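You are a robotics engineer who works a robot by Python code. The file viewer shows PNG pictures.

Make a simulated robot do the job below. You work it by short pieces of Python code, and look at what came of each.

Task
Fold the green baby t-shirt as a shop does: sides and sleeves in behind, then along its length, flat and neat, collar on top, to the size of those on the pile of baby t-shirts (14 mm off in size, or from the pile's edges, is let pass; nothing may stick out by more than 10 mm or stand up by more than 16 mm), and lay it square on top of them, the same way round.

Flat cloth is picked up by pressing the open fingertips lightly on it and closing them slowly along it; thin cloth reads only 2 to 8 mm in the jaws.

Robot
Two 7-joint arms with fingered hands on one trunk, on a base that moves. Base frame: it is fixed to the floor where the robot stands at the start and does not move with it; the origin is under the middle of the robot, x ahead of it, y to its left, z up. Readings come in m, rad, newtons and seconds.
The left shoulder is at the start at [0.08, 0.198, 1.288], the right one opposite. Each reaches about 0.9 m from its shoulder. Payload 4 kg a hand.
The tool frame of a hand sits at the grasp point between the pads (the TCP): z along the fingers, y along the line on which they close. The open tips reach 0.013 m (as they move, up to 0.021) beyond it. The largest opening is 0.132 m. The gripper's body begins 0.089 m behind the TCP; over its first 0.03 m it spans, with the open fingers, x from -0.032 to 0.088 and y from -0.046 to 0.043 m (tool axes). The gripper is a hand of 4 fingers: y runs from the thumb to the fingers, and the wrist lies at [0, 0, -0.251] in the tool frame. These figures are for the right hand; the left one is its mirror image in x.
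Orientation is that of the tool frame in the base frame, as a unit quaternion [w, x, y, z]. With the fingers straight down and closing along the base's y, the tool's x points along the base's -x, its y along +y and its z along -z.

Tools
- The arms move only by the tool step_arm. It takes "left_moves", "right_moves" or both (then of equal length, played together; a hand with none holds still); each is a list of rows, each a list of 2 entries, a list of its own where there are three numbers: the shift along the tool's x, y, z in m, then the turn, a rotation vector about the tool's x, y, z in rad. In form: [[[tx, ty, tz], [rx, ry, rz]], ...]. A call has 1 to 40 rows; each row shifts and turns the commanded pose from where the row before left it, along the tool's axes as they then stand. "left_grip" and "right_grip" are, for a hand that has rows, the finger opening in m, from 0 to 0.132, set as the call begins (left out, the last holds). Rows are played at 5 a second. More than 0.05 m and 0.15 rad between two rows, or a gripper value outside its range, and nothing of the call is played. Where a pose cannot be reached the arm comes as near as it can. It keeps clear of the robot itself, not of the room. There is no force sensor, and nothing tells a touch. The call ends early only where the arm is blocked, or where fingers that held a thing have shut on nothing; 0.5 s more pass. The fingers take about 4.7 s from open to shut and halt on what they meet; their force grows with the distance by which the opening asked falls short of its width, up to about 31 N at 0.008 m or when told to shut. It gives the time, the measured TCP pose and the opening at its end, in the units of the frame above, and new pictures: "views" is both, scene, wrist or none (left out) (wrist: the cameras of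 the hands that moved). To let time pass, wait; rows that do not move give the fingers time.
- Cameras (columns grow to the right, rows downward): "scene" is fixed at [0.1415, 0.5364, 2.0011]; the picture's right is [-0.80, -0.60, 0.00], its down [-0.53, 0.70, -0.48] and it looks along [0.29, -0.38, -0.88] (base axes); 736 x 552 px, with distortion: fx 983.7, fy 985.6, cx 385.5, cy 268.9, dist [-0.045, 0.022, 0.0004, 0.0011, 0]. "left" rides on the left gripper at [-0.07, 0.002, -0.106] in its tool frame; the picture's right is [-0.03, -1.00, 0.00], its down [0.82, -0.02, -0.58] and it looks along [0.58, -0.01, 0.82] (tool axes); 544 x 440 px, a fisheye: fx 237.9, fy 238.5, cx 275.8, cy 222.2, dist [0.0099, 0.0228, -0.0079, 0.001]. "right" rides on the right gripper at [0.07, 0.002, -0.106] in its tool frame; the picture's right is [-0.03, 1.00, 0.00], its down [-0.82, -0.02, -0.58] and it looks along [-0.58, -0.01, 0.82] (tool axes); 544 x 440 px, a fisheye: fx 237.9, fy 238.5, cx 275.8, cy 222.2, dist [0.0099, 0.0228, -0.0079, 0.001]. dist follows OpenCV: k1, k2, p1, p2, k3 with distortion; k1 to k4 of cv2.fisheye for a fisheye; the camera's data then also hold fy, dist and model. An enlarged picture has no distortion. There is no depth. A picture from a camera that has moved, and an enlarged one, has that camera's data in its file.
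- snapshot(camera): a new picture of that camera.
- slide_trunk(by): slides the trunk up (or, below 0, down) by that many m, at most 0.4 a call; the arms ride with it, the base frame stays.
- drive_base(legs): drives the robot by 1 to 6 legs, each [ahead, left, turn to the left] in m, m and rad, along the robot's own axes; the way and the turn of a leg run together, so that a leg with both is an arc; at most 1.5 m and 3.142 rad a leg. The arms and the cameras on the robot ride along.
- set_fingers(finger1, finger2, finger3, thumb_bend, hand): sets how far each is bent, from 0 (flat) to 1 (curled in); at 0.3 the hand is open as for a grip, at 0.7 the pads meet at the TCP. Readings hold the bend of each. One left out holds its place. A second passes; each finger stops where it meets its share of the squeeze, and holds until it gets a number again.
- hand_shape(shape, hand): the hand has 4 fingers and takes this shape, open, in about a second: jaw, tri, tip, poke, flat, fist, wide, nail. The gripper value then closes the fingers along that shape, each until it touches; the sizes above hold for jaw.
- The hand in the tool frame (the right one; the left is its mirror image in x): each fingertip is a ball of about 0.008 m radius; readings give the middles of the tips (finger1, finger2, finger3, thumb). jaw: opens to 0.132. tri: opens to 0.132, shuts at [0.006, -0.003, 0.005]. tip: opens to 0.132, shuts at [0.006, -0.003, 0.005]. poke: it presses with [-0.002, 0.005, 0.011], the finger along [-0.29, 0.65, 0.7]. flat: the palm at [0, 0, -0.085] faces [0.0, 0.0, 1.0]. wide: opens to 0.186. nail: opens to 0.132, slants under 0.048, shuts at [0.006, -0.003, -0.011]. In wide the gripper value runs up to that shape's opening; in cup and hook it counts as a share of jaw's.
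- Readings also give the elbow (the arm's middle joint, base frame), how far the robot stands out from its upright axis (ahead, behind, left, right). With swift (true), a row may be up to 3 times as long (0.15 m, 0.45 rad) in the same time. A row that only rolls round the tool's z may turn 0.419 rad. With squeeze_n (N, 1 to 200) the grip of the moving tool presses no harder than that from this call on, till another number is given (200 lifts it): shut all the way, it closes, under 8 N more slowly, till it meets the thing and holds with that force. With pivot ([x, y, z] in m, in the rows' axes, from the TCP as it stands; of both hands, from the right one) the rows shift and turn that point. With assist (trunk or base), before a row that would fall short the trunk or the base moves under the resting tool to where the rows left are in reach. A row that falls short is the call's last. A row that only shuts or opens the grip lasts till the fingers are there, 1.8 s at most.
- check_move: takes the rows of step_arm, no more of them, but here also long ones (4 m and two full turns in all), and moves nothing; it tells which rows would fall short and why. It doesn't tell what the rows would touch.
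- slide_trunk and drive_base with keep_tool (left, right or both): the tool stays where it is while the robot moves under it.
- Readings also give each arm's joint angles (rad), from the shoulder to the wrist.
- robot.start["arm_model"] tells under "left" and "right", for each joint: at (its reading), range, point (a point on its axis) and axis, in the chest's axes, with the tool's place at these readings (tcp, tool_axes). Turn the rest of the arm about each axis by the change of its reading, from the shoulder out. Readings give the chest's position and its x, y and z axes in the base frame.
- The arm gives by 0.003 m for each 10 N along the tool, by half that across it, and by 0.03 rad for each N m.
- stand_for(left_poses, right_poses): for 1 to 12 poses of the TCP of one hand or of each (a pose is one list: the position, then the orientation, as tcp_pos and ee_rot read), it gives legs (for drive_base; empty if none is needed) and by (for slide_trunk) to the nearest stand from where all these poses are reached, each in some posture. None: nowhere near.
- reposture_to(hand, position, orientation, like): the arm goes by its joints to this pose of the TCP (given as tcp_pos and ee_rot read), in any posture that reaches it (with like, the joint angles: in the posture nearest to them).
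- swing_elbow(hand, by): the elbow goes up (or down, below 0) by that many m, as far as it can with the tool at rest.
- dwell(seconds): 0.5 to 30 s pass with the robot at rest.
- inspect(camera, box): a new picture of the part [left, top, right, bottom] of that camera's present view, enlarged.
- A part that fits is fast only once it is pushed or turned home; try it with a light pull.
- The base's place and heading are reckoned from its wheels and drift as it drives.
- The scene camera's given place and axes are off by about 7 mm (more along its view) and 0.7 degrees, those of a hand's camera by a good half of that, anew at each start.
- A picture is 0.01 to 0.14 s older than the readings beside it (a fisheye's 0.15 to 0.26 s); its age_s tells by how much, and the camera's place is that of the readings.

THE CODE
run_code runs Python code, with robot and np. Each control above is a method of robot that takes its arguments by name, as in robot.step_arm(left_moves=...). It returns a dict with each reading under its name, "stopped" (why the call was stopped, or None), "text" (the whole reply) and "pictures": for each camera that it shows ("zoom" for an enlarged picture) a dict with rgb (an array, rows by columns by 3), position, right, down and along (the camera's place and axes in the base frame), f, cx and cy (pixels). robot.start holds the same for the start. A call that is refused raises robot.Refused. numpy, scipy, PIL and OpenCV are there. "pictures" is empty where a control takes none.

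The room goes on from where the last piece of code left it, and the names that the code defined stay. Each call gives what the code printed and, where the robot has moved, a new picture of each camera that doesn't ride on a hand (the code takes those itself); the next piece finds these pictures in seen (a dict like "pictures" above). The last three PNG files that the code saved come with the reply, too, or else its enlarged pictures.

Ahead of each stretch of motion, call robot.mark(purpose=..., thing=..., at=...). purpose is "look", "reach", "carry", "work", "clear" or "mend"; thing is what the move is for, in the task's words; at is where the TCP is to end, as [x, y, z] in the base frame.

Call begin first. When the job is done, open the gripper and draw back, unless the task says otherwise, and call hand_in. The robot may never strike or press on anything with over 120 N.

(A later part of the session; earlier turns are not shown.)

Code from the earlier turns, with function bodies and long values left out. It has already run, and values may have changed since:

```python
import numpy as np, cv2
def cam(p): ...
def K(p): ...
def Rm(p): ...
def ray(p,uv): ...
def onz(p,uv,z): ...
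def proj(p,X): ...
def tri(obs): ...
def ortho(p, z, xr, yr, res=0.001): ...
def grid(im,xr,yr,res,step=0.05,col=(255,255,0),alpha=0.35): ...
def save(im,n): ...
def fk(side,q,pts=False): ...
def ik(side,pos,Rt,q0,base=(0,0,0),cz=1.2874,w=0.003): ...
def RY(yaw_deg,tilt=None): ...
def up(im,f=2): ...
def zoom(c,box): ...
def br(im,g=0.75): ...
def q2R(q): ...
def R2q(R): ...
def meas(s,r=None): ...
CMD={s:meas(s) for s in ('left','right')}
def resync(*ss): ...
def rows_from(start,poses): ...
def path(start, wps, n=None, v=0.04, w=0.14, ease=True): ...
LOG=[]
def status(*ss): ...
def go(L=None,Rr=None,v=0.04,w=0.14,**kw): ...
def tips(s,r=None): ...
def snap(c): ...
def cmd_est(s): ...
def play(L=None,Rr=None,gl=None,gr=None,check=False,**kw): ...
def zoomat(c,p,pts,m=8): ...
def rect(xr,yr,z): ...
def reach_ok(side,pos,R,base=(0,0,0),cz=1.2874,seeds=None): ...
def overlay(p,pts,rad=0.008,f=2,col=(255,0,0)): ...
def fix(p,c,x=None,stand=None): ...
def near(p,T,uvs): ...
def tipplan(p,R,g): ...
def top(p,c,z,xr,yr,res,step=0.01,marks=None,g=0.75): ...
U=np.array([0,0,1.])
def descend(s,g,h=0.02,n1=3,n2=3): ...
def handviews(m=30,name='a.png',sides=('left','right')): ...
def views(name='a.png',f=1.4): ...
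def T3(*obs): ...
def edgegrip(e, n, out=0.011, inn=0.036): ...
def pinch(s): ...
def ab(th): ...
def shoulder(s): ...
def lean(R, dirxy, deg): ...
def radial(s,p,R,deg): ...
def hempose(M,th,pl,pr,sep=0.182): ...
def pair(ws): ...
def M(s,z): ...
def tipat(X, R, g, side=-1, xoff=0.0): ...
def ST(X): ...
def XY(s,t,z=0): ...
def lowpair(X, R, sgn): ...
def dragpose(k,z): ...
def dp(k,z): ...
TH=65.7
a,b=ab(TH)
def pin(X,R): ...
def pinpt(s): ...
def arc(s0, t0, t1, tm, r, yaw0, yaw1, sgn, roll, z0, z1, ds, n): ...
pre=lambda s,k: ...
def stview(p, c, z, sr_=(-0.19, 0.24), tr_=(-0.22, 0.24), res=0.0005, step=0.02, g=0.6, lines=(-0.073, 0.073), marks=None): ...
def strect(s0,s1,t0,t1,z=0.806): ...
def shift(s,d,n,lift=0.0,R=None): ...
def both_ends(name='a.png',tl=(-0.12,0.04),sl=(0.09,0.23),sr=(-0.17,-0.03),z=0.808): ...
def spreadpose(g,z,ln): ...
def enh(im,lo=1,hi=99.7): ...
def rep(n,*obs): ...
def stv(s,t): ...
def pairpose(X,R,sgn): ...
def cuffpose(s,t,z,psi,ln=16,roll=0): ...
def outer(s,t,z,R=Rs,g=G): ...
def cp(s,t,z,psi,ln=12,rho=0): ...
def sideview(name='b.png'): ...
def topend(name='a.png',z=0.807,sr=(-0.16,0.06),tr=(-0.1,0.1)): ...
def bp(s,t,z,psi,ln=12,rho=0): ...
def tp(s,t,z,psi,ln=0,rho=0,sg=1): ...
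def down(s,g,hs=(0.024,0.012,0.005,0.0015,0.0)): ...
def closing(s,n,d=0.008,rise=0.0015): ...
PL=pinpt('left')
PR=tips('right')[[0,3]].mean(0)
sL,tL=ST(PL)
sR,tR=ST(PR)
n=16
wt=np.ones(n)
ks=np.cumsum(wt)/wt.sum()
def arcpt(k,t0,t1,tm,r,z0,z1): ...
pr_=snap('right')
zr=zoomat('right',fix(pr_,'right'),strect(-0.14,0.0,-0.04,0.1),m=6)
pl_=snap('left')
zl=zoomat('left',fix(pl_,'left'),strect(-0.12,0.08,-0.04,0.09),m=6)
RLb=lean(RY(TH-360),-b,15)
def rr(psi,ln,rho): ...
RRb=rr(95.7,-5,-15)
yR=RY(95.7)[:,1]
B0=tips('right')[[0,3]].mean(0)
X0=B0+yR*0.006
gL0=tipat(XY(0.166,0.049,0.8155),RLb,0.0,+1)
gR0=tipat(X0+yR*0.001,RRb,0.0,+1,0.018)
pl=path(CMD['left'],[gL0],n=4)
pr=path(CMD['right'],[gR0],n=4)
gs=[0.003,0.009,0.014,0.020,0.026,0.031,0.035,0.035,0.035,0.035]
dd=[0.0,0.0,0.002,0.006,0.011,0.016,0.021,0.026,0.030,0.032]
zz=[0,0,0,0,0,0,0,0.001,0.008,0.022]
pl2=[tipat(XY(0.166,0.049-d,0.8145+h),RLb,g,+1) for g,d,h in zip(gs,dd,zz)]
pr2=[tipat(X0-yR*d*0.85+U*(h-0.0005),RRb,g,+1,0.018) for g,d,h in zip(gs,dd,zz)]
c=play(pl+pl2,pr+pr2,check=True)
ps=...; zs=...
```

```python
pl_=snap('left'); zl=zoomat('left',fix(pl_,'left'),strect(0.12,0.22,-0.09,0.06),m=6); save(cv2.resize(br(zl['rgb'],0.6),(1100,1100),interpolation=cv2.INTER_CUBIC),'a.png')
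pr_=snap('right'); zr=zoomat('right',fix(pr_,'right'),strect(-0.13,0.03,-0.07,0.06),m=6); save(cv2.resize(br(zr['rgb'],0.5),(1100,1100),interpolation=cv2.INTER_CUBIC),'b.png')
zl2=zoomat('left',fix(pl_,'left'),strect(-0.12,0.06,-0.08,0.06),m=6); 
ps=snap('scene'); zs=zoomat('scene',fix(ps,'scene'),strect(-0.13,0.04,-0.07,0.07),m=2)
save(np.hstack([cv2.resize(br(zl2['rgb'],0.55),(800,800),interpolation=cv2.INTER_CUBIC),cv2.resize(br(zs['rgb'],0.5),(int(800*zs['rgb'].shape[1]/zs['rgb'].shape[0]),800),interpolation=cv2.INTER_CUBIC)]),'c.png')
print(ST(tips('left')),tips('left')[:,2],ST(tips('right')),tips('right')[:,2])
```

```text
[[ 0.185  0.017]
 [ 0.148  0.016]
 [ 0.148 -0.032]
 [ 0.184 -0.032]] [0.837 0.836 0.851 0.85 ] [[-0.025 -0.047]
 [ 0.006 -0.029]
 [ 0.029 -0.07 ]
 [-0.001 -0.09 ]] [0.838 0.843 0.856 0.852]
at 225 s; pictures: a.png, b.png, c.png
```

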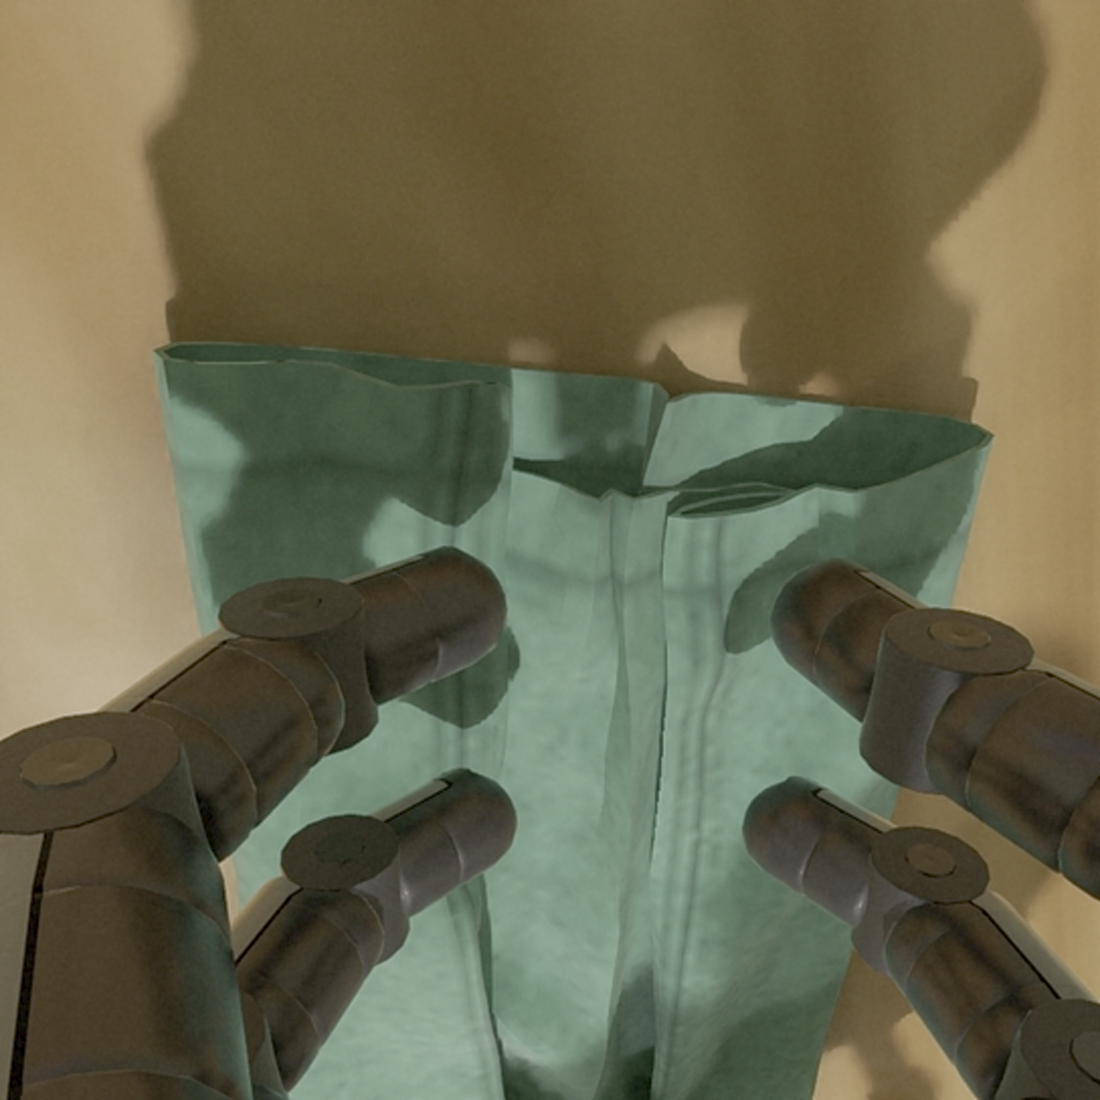

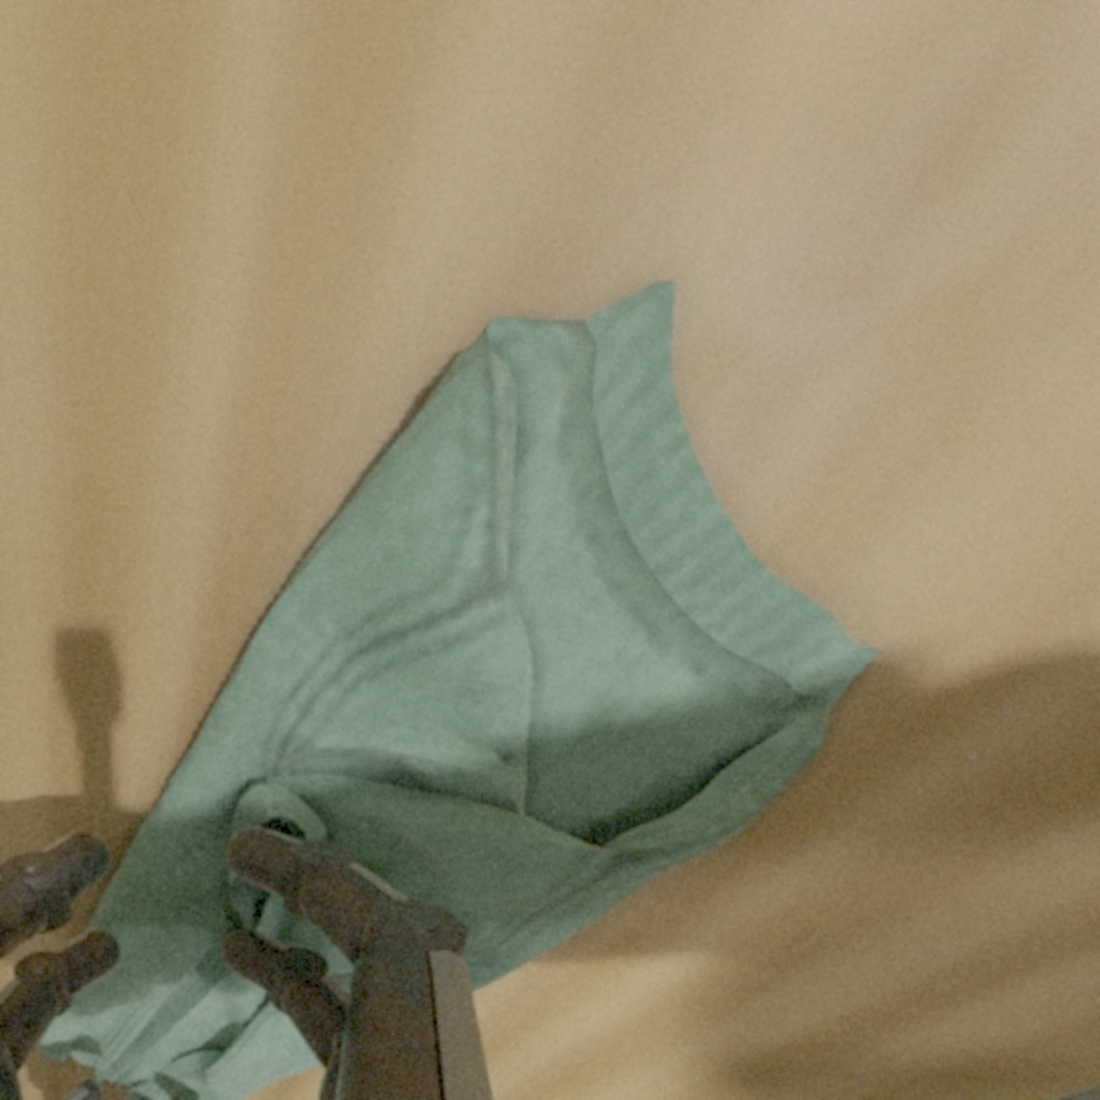

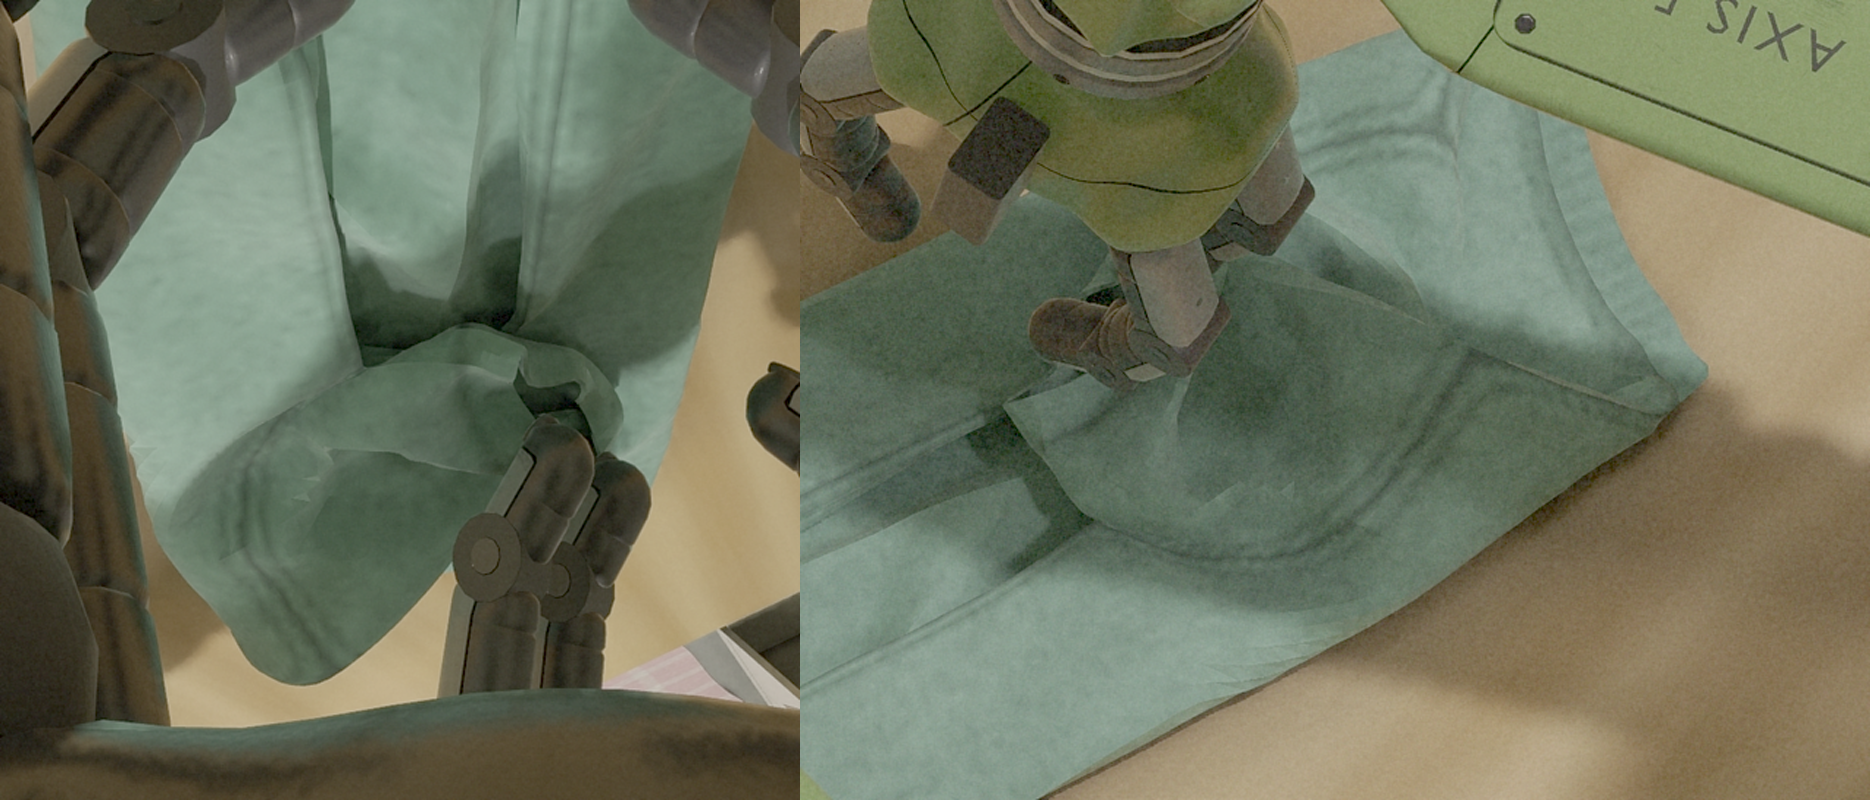

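```python
qr=fix(zr,'right'); kr=zr['rgb'].shape[0]/1100; qs=fix(zs,'scene'); ks_=zs['rgb'].shape[0]/800; ql=fix(zl2,'left'); kl=zl2['rgb'].shape[0]/800; ql1=fix(zl,'left'); kl1=zl['rgb'].shape[0]/1100
print(zr['rgb'].shape,zl2['rgb'].shape,zs['rgb'].shape)
def T(nm,*obs):
    X,e=tri(list(obs)); print(nm,np.round(ST(X),4),round(X[2],4),np.round(e,4)); return X
T('armhole top',(qr,np.array((605,850))*kr),(qs,np.array((667,349))*ks_))
T('collar tip near',(qr,np.array((877,653))*kr),(qs,np.array((908,372))*ks_))
T('lower cuff corner',(ql,np.array((520,345))*kl),(qs,np.array((205,404))*ks_))
T('underarm',(ql,np.array((362,370))*kl),(qs,np.array((292,519))*ks_))
T('ring outer',(ql,np.array((622,412))*kl),(qr,np.array((232,830))*kr))
for nm,uv in (('tip',(325,832)),('ringtop',(262,785)),('ringfar',(232,830))):
    print(nm,[(z,np.round(ST(onz(qr,np.array(uv)*kr,z)),3).tolist()) for z in (0.815,0.825,0.835)])
for nm,uv in (('outer',(622,412)),('hole',(555,395))):
    print(nm,[(z,np.round(ST(onz(ql,np.array(uv)*kl,z)),3).tolist()) for z in (0.815,0.825,0.835)])
print(ST(qr['position']),qr['position'][2],ST(ql['position']),ql['position'][2])
z4=zoomat('right',fix(pr_,'right'),strect(-0.05,0.03,-0.06,-0.01,) ,m=8); save(cv2.resize(br(z4['rgb'],0.45),(1000,1000),interpolation=cv2.INTER_CUBIC),'a.png')
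```

```text
(544, 544, 3) (544, 544, 3) (550, 736, 3)
armhole top [-0.075  0.018] 0.8352 [0. 0.]
collar tip near [-0.129  0.04 ] 0.8018 [0. 0.]
lower cuff corner [ 0.029 -0.025] 0.8262 [0. 0.]
underarm [0.022 0.008] 0.8195 [0.001 0.001]
ring outer [-0.019 -0.056] 0.823 [0.001 0.001]
tip [(0.815, [[-0.033, -0.029]]), (0.825, [[-0.037, -0.033]]), (0.835, [[-0.04, -0.036]])]
ringtop [(0.815, [[-0.034, -0.055]]), (0.825, [[-0.038, -0.057]]), (0.835, [[-0.041, -0.058]])]
ringfar [(0.815, [[-0.015, -0.054]]), (0.825, [[-0.02, -0.056]]), (0.835, [[-0.025, -0.057]])]
outer [(0.815, [[-0.035, -0.063]]), (0.825, [[-0.014, -0.056]]), (0.835, [[0.007, -0.049]])]
hole [(0.815, [[-0.018, -0.042]]), (0.825, [[0.002, -0.037]]), (0.835, [[0.021, -0.032]])]
[-0.085 -0.076] 0.9510948481010871 [0.24  0.027] 0.94626207834406
at 225 s; pictures: a.png
```

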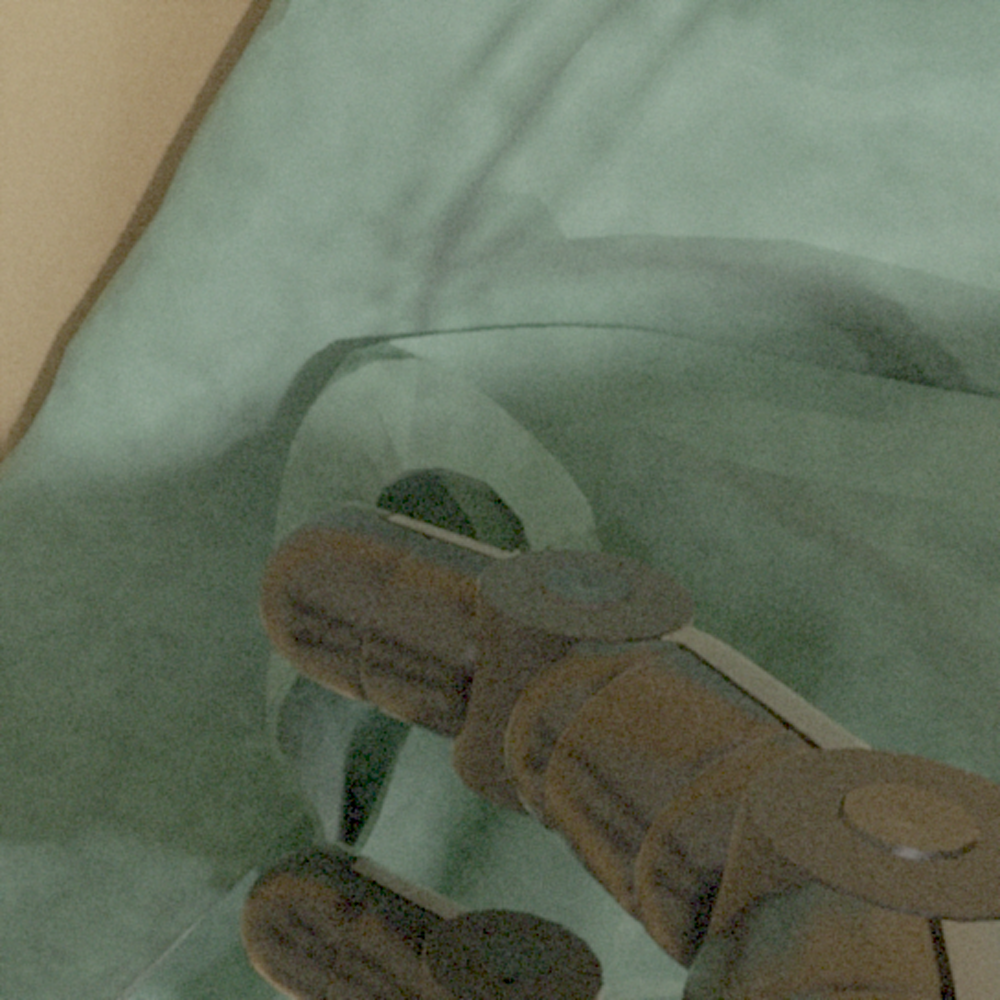

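```python
RL0=RY(TH-360)
gL=(XY(0.157,-0.010,0.8155),RL0)
pl=path(CMD['left'],[(gL[0]+0.022*U,RL0)],n=5)+down('left',gL,(0.012,0.005,0.0015,0.0))
RRc=rr(95.7,-15,-18)
f=lambda s,t,z: tipat(XY(s,t,z),RRc,0.035,+1,0.018)
pr=path(CMD['right'],[f(-0.032,-0.028,0.845),f(-0.037,-0.017,0.834),f(-0.036,-0.019,0.8275)],n=5)+[f(-0.033,-0.027,0.827),f(-0.029,-0.038,0.8275),f(-0.025,-0.049,0.828),f(-0.021,-0.059,0.8275)]
pl2=[(gL[0]+np.r_[b[:2],0]*0.0075*k+U*h,RL0) for k,h in ((0.35,0),(0.7,0),(1,0),(1,0),(1,0.006),(1,0.02),(1,0.035))]
pr2=[f(-0.018,-0.067,0.826),f(-0.016,-0.072,0.825),f(-0.015,-0.075,0.830),f(-0.018,-0.072,0.845),f(-0.03,-0.05,0.862),f(-0.05,-0.015,0.868),f(-0.062,0.006,0.866)]
c=play(pl+pl2,pr+pr2,check=True); print(c['text'])
if 'every row' in c['text']:
    robot.mark(purpose='mend',thing='hem ridge and near cuff of the green baby t-shirt',at=[float(x) for x in gL[0]])
    r=play(pl,pr,gl=0.054); print(np.round(tips('left')[:,2],4))
    r=play(pl2,pr2,gl=0.069)
    both_ends('a.png',tl=(-0.1,0.1))
    views('b.png')
    ps=snap('scene'); zs=zoomat('scene',fix(ps,'scene'),strect(-0.19,0.24,-0.12,0.14),m=4)
    save(stview(zs,'scene',0.807,(-0.19,0.24),(-0.12,0.14),0.0004,0.02),'c.png')
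```

```text
every row is in reach
left fingertips at the last pose, as now bent (base frame): [[0.571, 0.431, 0.845], [0.557, 0.398, 0.845], [0.603, 0.377, 0.846], [0.618, 0.409, 0.846]]
right fingertips at the last pose, as now bent (base frame): [[0.49, 0.208, 0.865], [0.483, 0.242, 0.875], [0.53, 0.247, 0.89], [0.538, 0.213, 0.882]]
t=227.5 left: p=[0.5944, 0.401, 0.8181] err_mm=[0.2, 0.5, 2.6] rot_err=[0.0, -0.004, -0.001] gap=0.0544 bend=[0.54, 0.54, 0.54, 0.53]
t=227.5 right: p=[0.5841, 0.2361, 0.8441] err_mm=[-1.1, -0.1, -0.3] rot_err=[-0.0, 0.004, 0.001] gap=0.0347 bend=[0.6, 0.6, 0.59, 0.59]
[0.813 0.813 0.813 0.812]
t=229.3 left: p=[0.5873, 0.404, 0.8503] err_mm=[-0.1, 0.4, -0.2] rot_err=[-0.002, -0.004, 0.001] gap=0.0271 bend=[0.65, 0.65, 0.64, 0.61]
t=229.3 right: p=[0.5086, 0.2258, 0.8833] err_mm=[-0.5, 0.2, 0.4] rot_err=[0.002, 0.0, -0.001] gap=0.0347 bend=[0.6, 0.59, 0.59, 0.59]
at 230 s; pictures: scene, a.png, b.png, c.png
```

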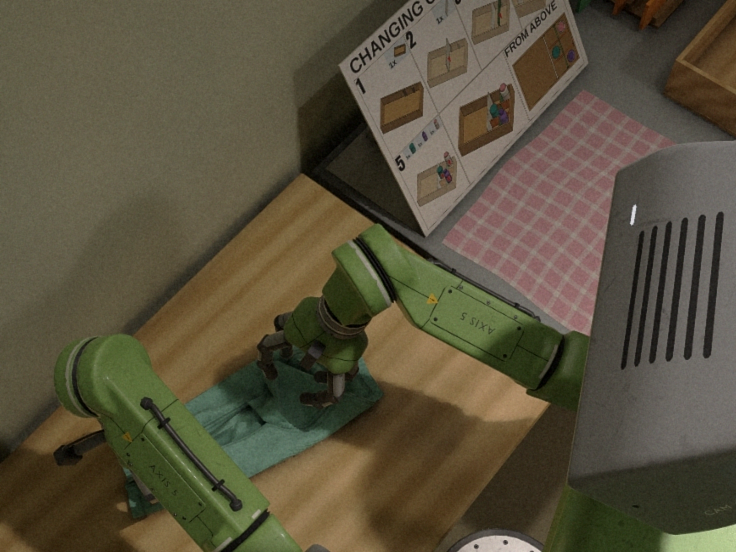

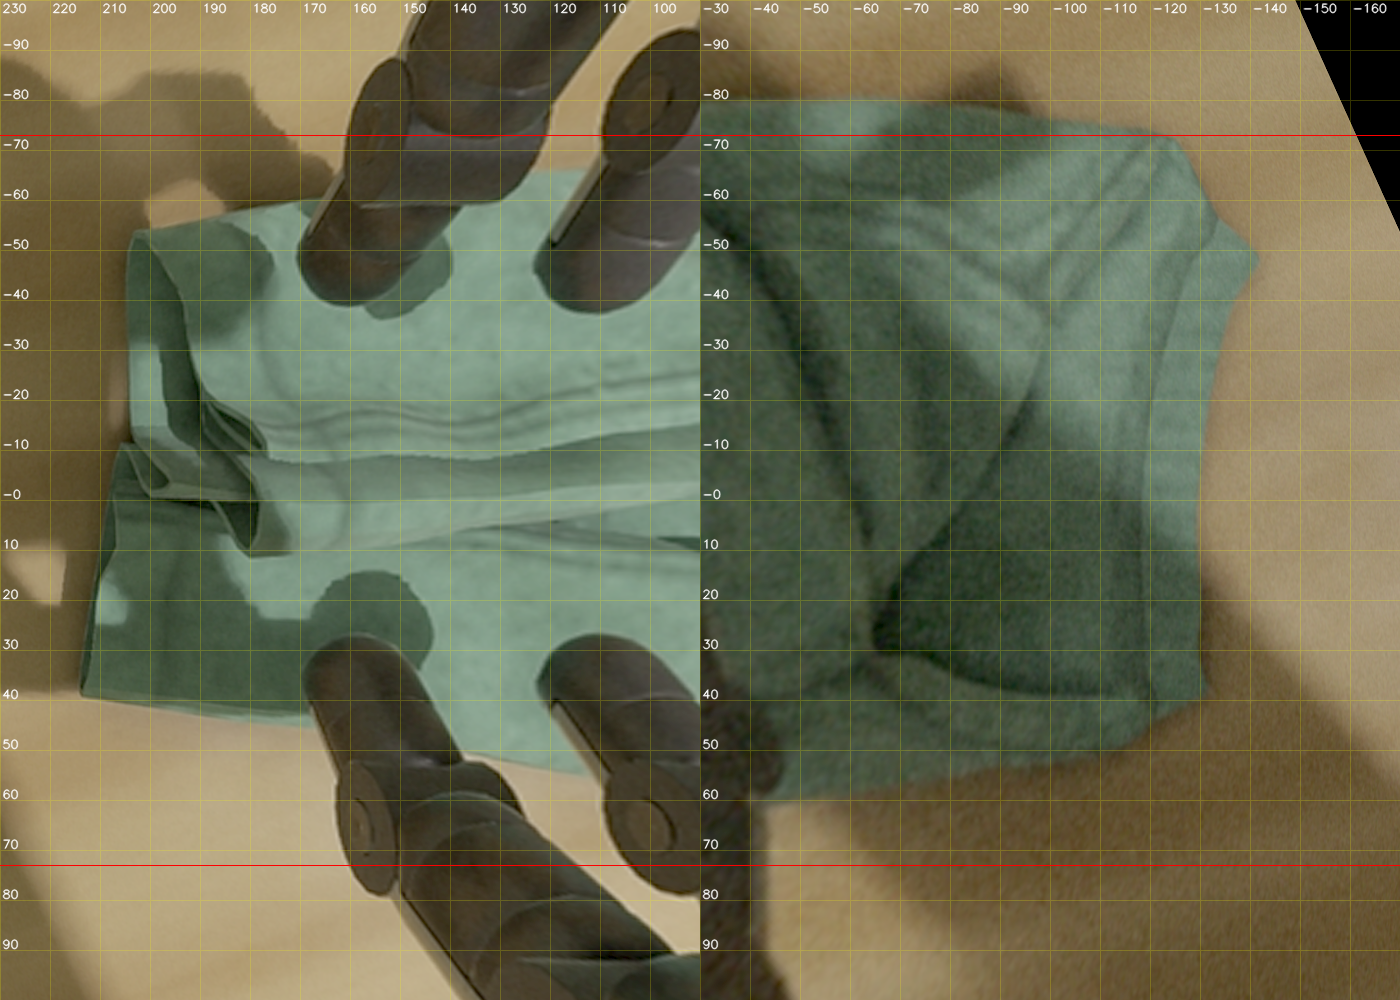

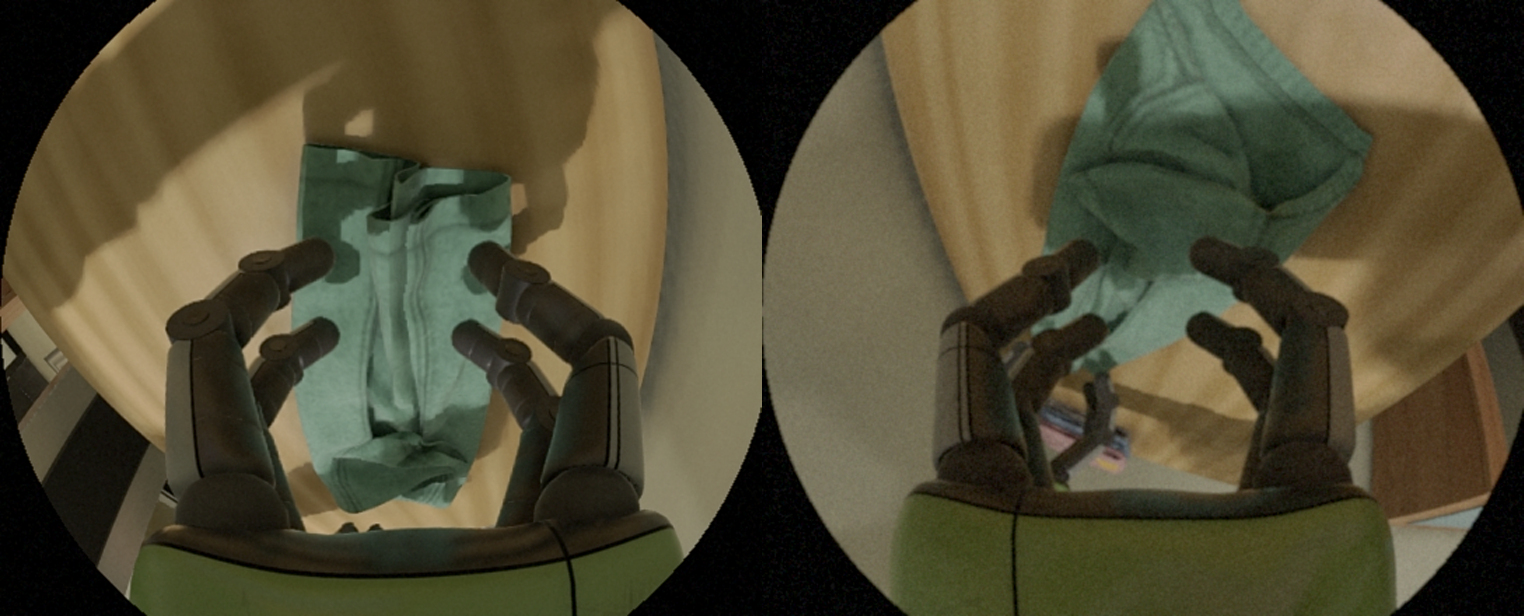

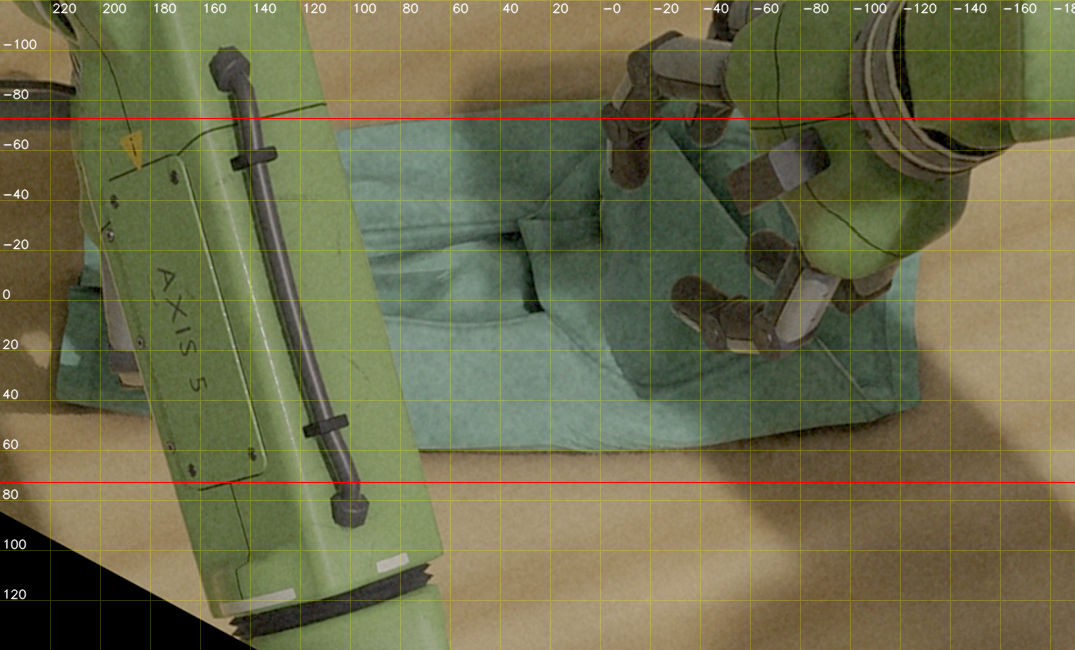

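```python
print(LOG[-2][:1800]); print('-----'); print(LOG[-1][:1800])
r_=robot.snapshot(camera='left'); print({k:r_[k] for k in r_ if k.startswith('left')})
pl_=r_['pictures']['left']; zl=zoomat('left',fix(pl_,'left'),strect(0.08,0.22,-0.09,0.06),m=6); save(cv2.resize(br(zl['rgb'],0.6),(1100,1100),interpolation=cv2.INTER_CUBIC),'a.png')
```

```text
time: 227.5
left_tcp_pos: [0.5944, 0.401, 0.8181]
left_ee_rot: [0.002, -0.542, 0.84, -0.001]
left_finger_gap: 0.0544
left_shape: jaw
left_bend: [0.54, 0.54, 0.54, 0.53]
left_fingertips: [[-0.0182, 0.0349, 0.0053], [0.0178, 0.035, 0.0046], [0.018, -0.0353, 0.005], [-0.0185, -0.0349, 0.0061]]
left_joint angles: [-0.145, 0.014, 0.75, 1.063, 0.841, -2.3, -2.585]
left_elbow: [0.29, 0.444, 1.028]
right_tcp_pos: [0.5841, 0.2361, 0.8441]
right_ee_rot: [-0.2, 0.74, -0.642, 0.007]
right_finger_gap: 0.0347
right_shape: jaw
right_bend: [0.6, 0.6, 0.59, 0.59]
right_fingertips: [[0.0183, 0.0255, 0.0063], [-0.0181, 0.0246, 0.0047], [-0.0178, -0.0242, 0.0044], [0.0185, -0.0259, 0.0055]]
right_joint angles: [-0.25, -0.367, 1.059, 1.152, 2.787, 1.81, -0.431]
right_elbow: [0.221, 0.088, 1.029]
left joints allow a turn about the tool's z of: [0.524, -5.76]
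right joints allow a turn about the tool's z of: [3.491, -2.618]
trunk travel left (down, up): [-0.703, 0.137]
robot x, y, heading: [0.0695, 0.262, 0.006]
stands out: [0.6, 0.28, 0.28, 0.28]
chest position: [0.0704, 0.2659, 1.2916]
chest axes: [[1.0, 0.0048, -0.0016], [-0.0048, 1.0, 0.0001], [0.0016, -0.0001, 1.0]]
-----
time: 229.3
left_tcp_pos: [0.5873, 0.404, 0.8503]
left_ee_rot: [0.001, -0.543, 0.84, -0.002]
left_finger_gap: 0.0271
left_shape: jaw
left_bend: [0.65, 0.65, 0.64, 0.61]
left_fingertips: [[-0.0183, 0.0175, 0.0035], [0.0187, 0.0177, 0.0044], [0.0174, -0.0184, 0.0043], [-0.0189, -0.0213, 0.0038]]
left_joint angles: [-0.14, -0.017, 0.808, 1.124, 0.955, -2.459, -2.477]
left_elbow: [0.288, 0.445, 1.033]
right_tcp_pos: [0.5086, 0.2258, 0.8833]
right_ee_rot: [-0.202, 0.739, -0.642, 0.008]
right_finger_gap: 0.0347
right_shape: jaw
right_bend: [0.6, 0.59, 0.59, 0.59]
right_fingertips: [[0.0183, 0.0255, 0.0063], [-0.0181, 0.0246, 0.0047], [-0.0178, -0.0242, 0.0044], [0.0189, -0.0247, 0.0047]]
right_joint angles: [-0.281, -0.707, 1.222, 1.429, 2.716, 1.932, -0.442]
right_elbow: [0.154, 0.07, 1.037]
left joints allow a turn about the tool's z of: [0.698, -5.76]
right joints allow a turn about the tool's z of: [3.491, -2.618]
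trunk travel left (down, up): [-0.703, 0.137]
robot x, y, heading: [0.0694, 0.262, 0.006]
stands out: [0.59, 0.28, 0.28, 0.3]
chest position: [0.07, 0.2658, 1.2935]
chest axes: [[1.0, 0.0049, -0.0014], [-0.0049, 1.0, 0.0001], [0.0014, -0.0001, 1.0]]
{}
at 230 s; pictures: a.png
```

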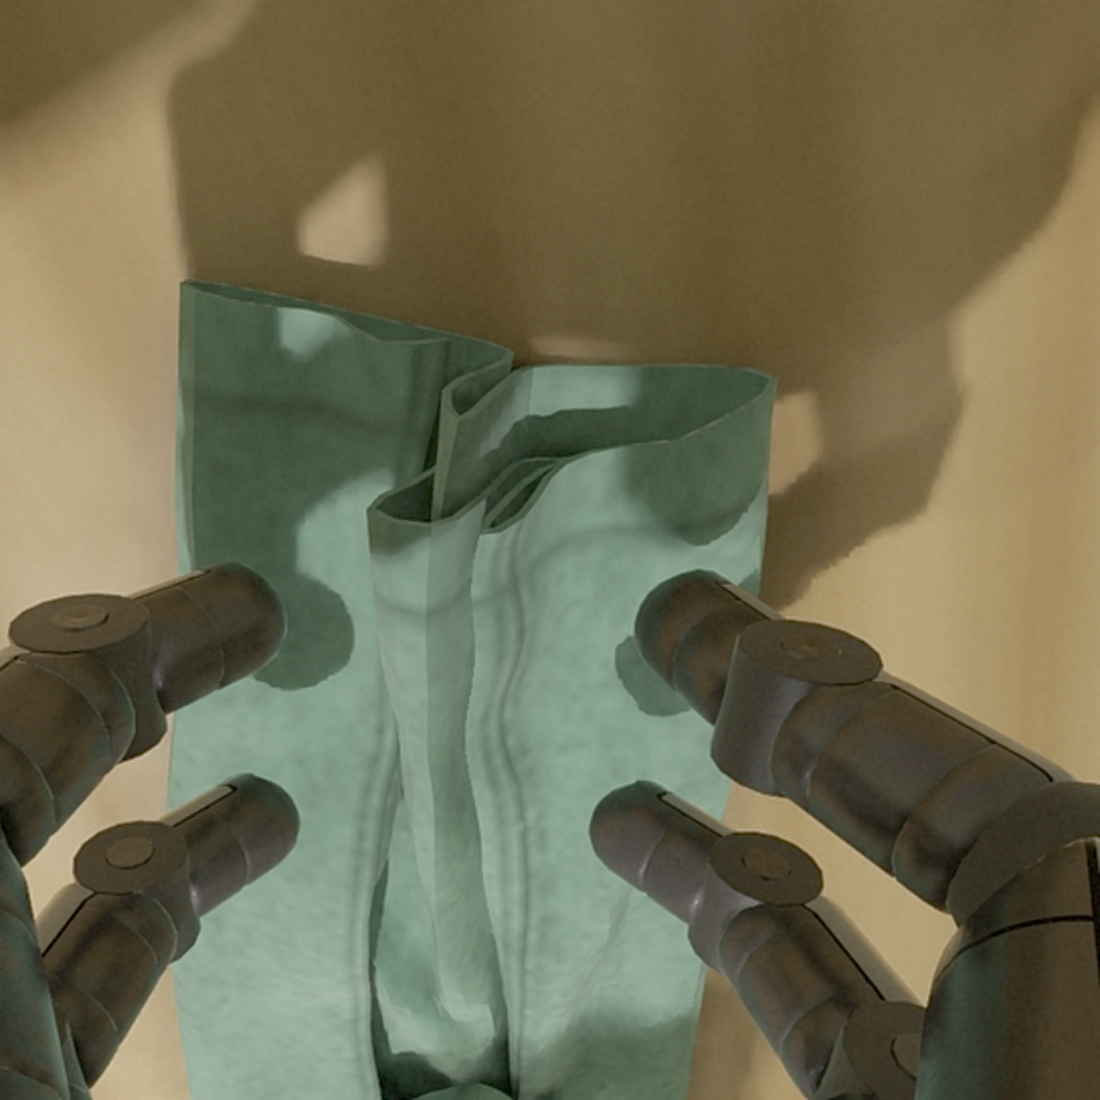

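```python
G=0.069
def stroke(side,s,t,piv,th,z,roll=15,g=G):
    # left hand: tips of one side at (s,t), turned about piv by th in the shirt's plane
    d=np.array([s,t])-piv; c_,s_=np.cos(th),np.sin(th); q=piv+np.array([c_*d[0]-s_*d[1],s_*d[0]+c_*d[1]])
    return q
def lpose(side,q,z,yaw,roll=15,g=G):
    R0_=RY(TH-360+yaw); return tipat(XY(q[0],q[1],z),lean(R0_,-side*R0_[:,1],roll),g,side)
far=[lpose(-1,stroke(-1,0.157,-0.040,np.array([0.03,-0.078]),-0.165*k,0),z,5-np.degrees(0.165)*k) for k,z in ((0,0.824),(0,0.816),(0,0.8125),(0,0.8115),(0.2,0.8115),(0.5,0.8115),(0.8,0.8115),(1,0.8115),(1,0.817))]
near=[lpose(1,stroke(1,0.157,0.026,np.array([0.04,0.060]),0.165*k,0),z,-5+np.degrees(0.165)*k) for k,z in ((0,0.824),(0,0.816),(0,0.8125),(0,0.8115),(0.2,0.8115),(0.5,0.8115),(0.8,0.8115),(1,0.8115),(1,0.817))]
mid=(XY(0.158,-0.012,0.852),RL0)
pl=path(CMD['left'],[far[0]],n=3)+far[1:]+path(far[-1],[mid,near[0]],n=7)+near[1:]+path(near[-1],[(XY(0.158,-0.005,0.87),RL0)],n=4)
RRd=rr(72,0,-15); f=lambda s,t,z: tipat(XY(s,t,z),RRd,0.035,+1,0.018)
pr=path(CMD['right'],[f(-0.068,0.012,0.850)],n=5)+[f(-0.069,0.013,0.841),f(-0.071,0.017,0.833),f(-0.074,0.022,0.826),f(-0.077,0.027,0.821),f(-0.079,0.031,0.818),f(-0.079,0.031,0.815),f(-0.079,0.031,0.8125),f(-0.079,0.031,0.8125),f(-0.079,0.031,0.82),f(-0.079,0.031,0.84),f(-0.079,0.031,0.86)]
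print(len(pl),len(pr),np.round([ST(p_[0]+p_[1]@np.array([0,-G/2-0.008,0.005])) for p_ in (far[0],far[-1])],3),np.round([ST(p_[0]+p_[1]@np.array([0,G/2+0.008,0.005])) for p_ in (near[0],near[-1])],3))
print(np.round([[ST(p_[0]+p_[1]@np.array([x,-G/2-0.008,0.005])) for x in (-0.018,0.018)] for p_ in (far[0],far[-1])],3))
c=play(pl,pr,check=True); print(c['text'])
```

```text
30 16 [[ 0.157 -0.04 ]
 [ 0.162 -0.061]] [[0.157 0.026]
 [0.161 0.046]]
[[[ 0.175 -0.038]
  [ 0.139 -0.042]]

 [[ 0.179 -0.063]
  [ 0.144 -0.06 ]]]
every row is in reach
left fingertips at the last pose, as now bent (base frame): [[0.561, 0.436, 0.865], [0.545, 0.404, 0.865], [0.62, 0.37, 0.864], [0.635, 0.404, 0.865]]
right fingertips at the last pose, as now bent (base frame): [[0.46, 0.202, 0.859], [0.471, 0.237, 0.86], [0.517, 0.222, 0.873], [0.506, 0.188, 0.873]]
at 230 s; pictures: scene
```

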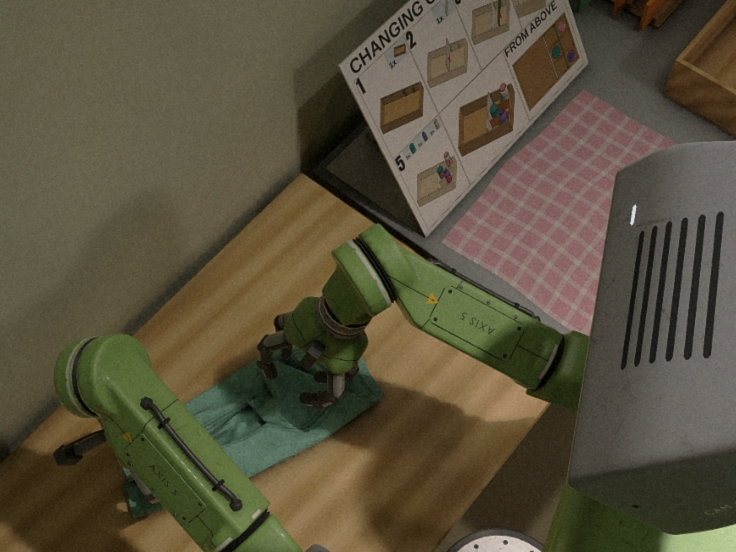

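```python
pl1=path(CMD['left'],[far[0]],n=4)+far[1:]+path(far[-1],[mid],n=4)
robot.mark(purpose='mend',thing='hem pleat and shoulder fold of the green baby t-shirt',at=[float(x) for x in far[-1][0]])
r=play(pl1,pr)
both_ends('a.png',tl=(-0.1,0.1))
views('b.png')
ps=snap('scene'); zs=zoomat('scene',fix(ps,'scene'),strect(-0.19,0.24,-0.12,0.14),m=4)
save(stview(zs,'scene',0.807,(-0.19,0.24),(-0.12,0.14),0.0004,0.02),'c.png')
```

```text
t=233.4 left: p=[0.5959, 0.4011, 0.8522] err_mm=[-0.6, 0.5, 0.2] rot_err=[0.001, -0.002, -0.002] gap=0.0693 bend=[0.49, 0.49, 0.49, 0.49]
t=233.4 right: p=[0.4864, 0.2124, 0.8715] err_mm=[-1.1, 0.2, 0.1] rot_err=[0.003, 0.001, 0.001] gap=0.0347 bend=[0.59, 0.59, 0.59, 0.59]
at 233 s; pictures: scene, a.png, b.png, c.png
```

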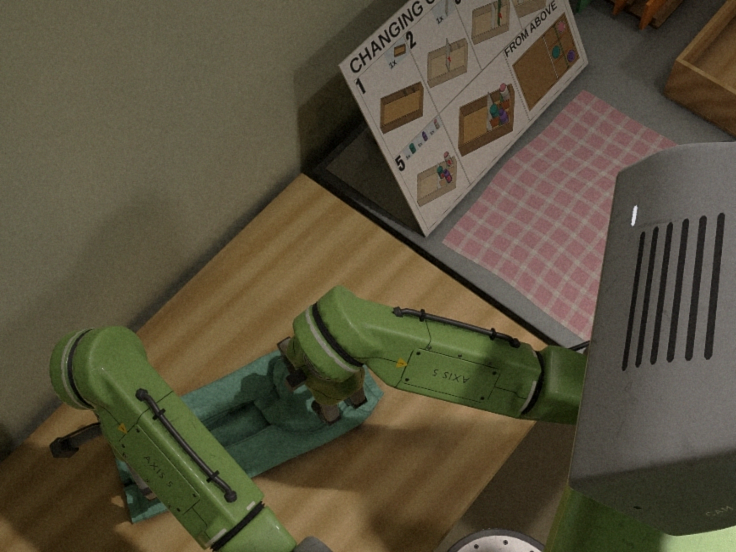

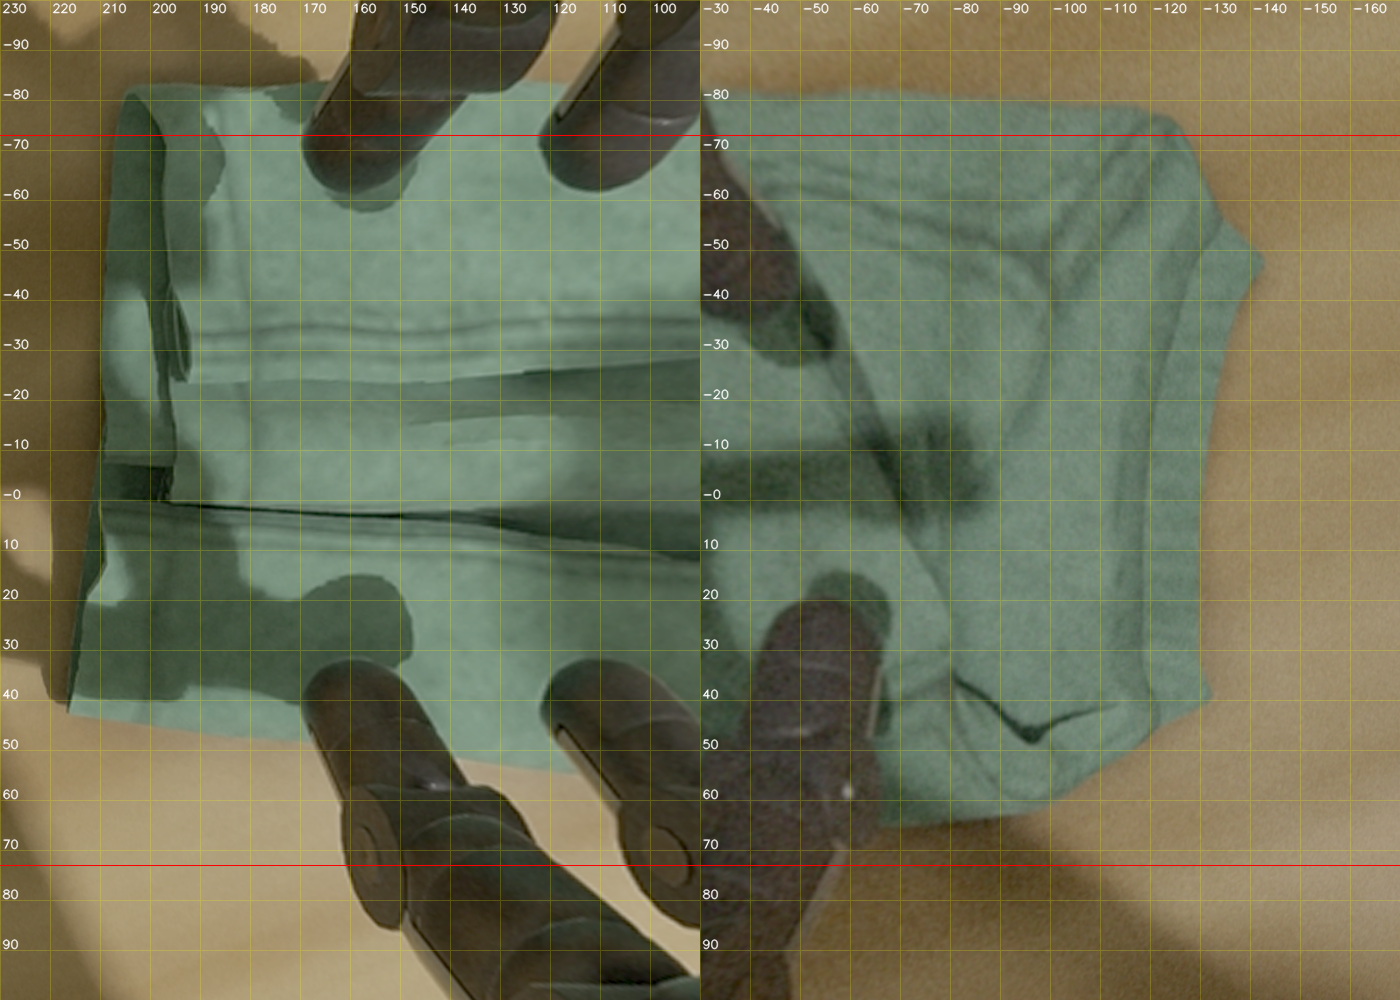

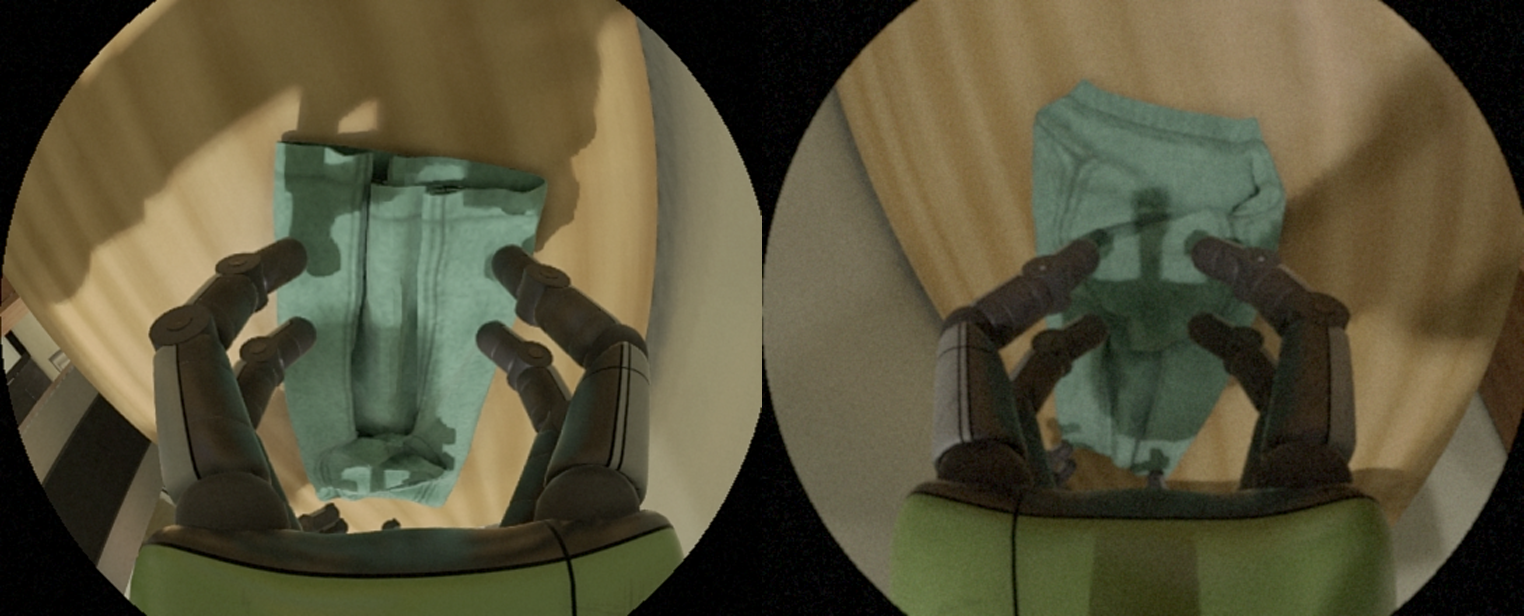

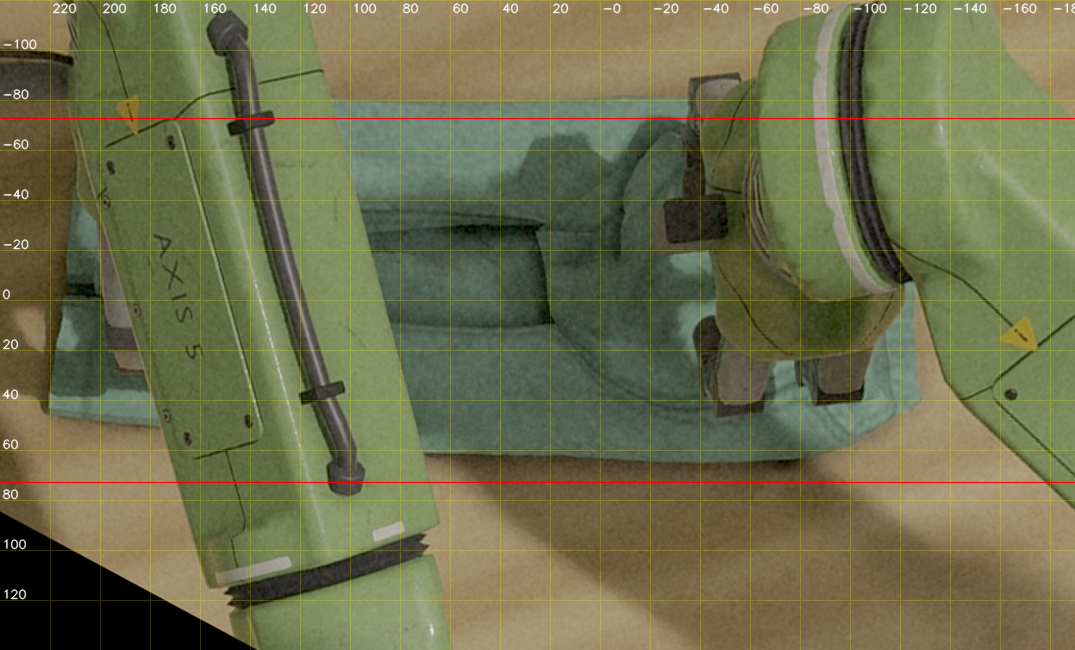

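```python
near=[lpose(1,stroke(1,0.160,0.029,np.array([0.04,0.060]),0.15*k,0),z,-5+np.degrees(0.15)*k) for k,z in ((0,0.824),(0,0.816),(0,0.8125),(0,0.8112),(0.2,0.8112),(0.5,0.8112),(0.8,0.8112),(1,0.8112),(1,0.817))]
pl2=path(CMD['left'],[near[0]],n=4)+near[1:]+path(near[-1],[(XY(0.15,-0.005,0.875),RL0)],n=4)
robot.mark(purpose='mend',thing='hem pleat of the green baby t-shirt',at=[float(x) for x in near[-1][0]])
r=play(pl2,None)
both_ends('a.png',tl=(-0.1,0.1))
pl_=snap('left'); zl=zoomat('left',fix(pl_,'left'),strect(-0.12,0.22,-0.09,0.07),m=6); 
pr_=snap('right'); zr=zoomat('right',fix(pr_,'right'),strect(-0.14,0.2,-0.09,0.07),m=6)
save(np.hstack([cv2.resize(br(z['rgb'],0.6),(900,900),interpolation=cv2.INTER_CUBIC) for z in (zl,zr)]),'b.png')
ps=snap('scene'); zs=zoomat('scene',fix(ps,'scene'),strect(-0.19,0.24,-0.12,0.14),m=4)
save(stview(zs,'scene',0.807,(-0.19,0.24),(-0.12,0.14),0.0004,0.02),'c.png')
```

```text
t=237.0 left: p=[0.5867, 0.3965, 0.875] err_mm=[-0.1, 0.3, 0.0] rot_err=[-0.002, -0.001, -0.003] gap=0.0695 bend=[0.49, 0.49, 0.49, 0.49]
at 237 s; pictures: scene, a.png, b.png, c.png
```

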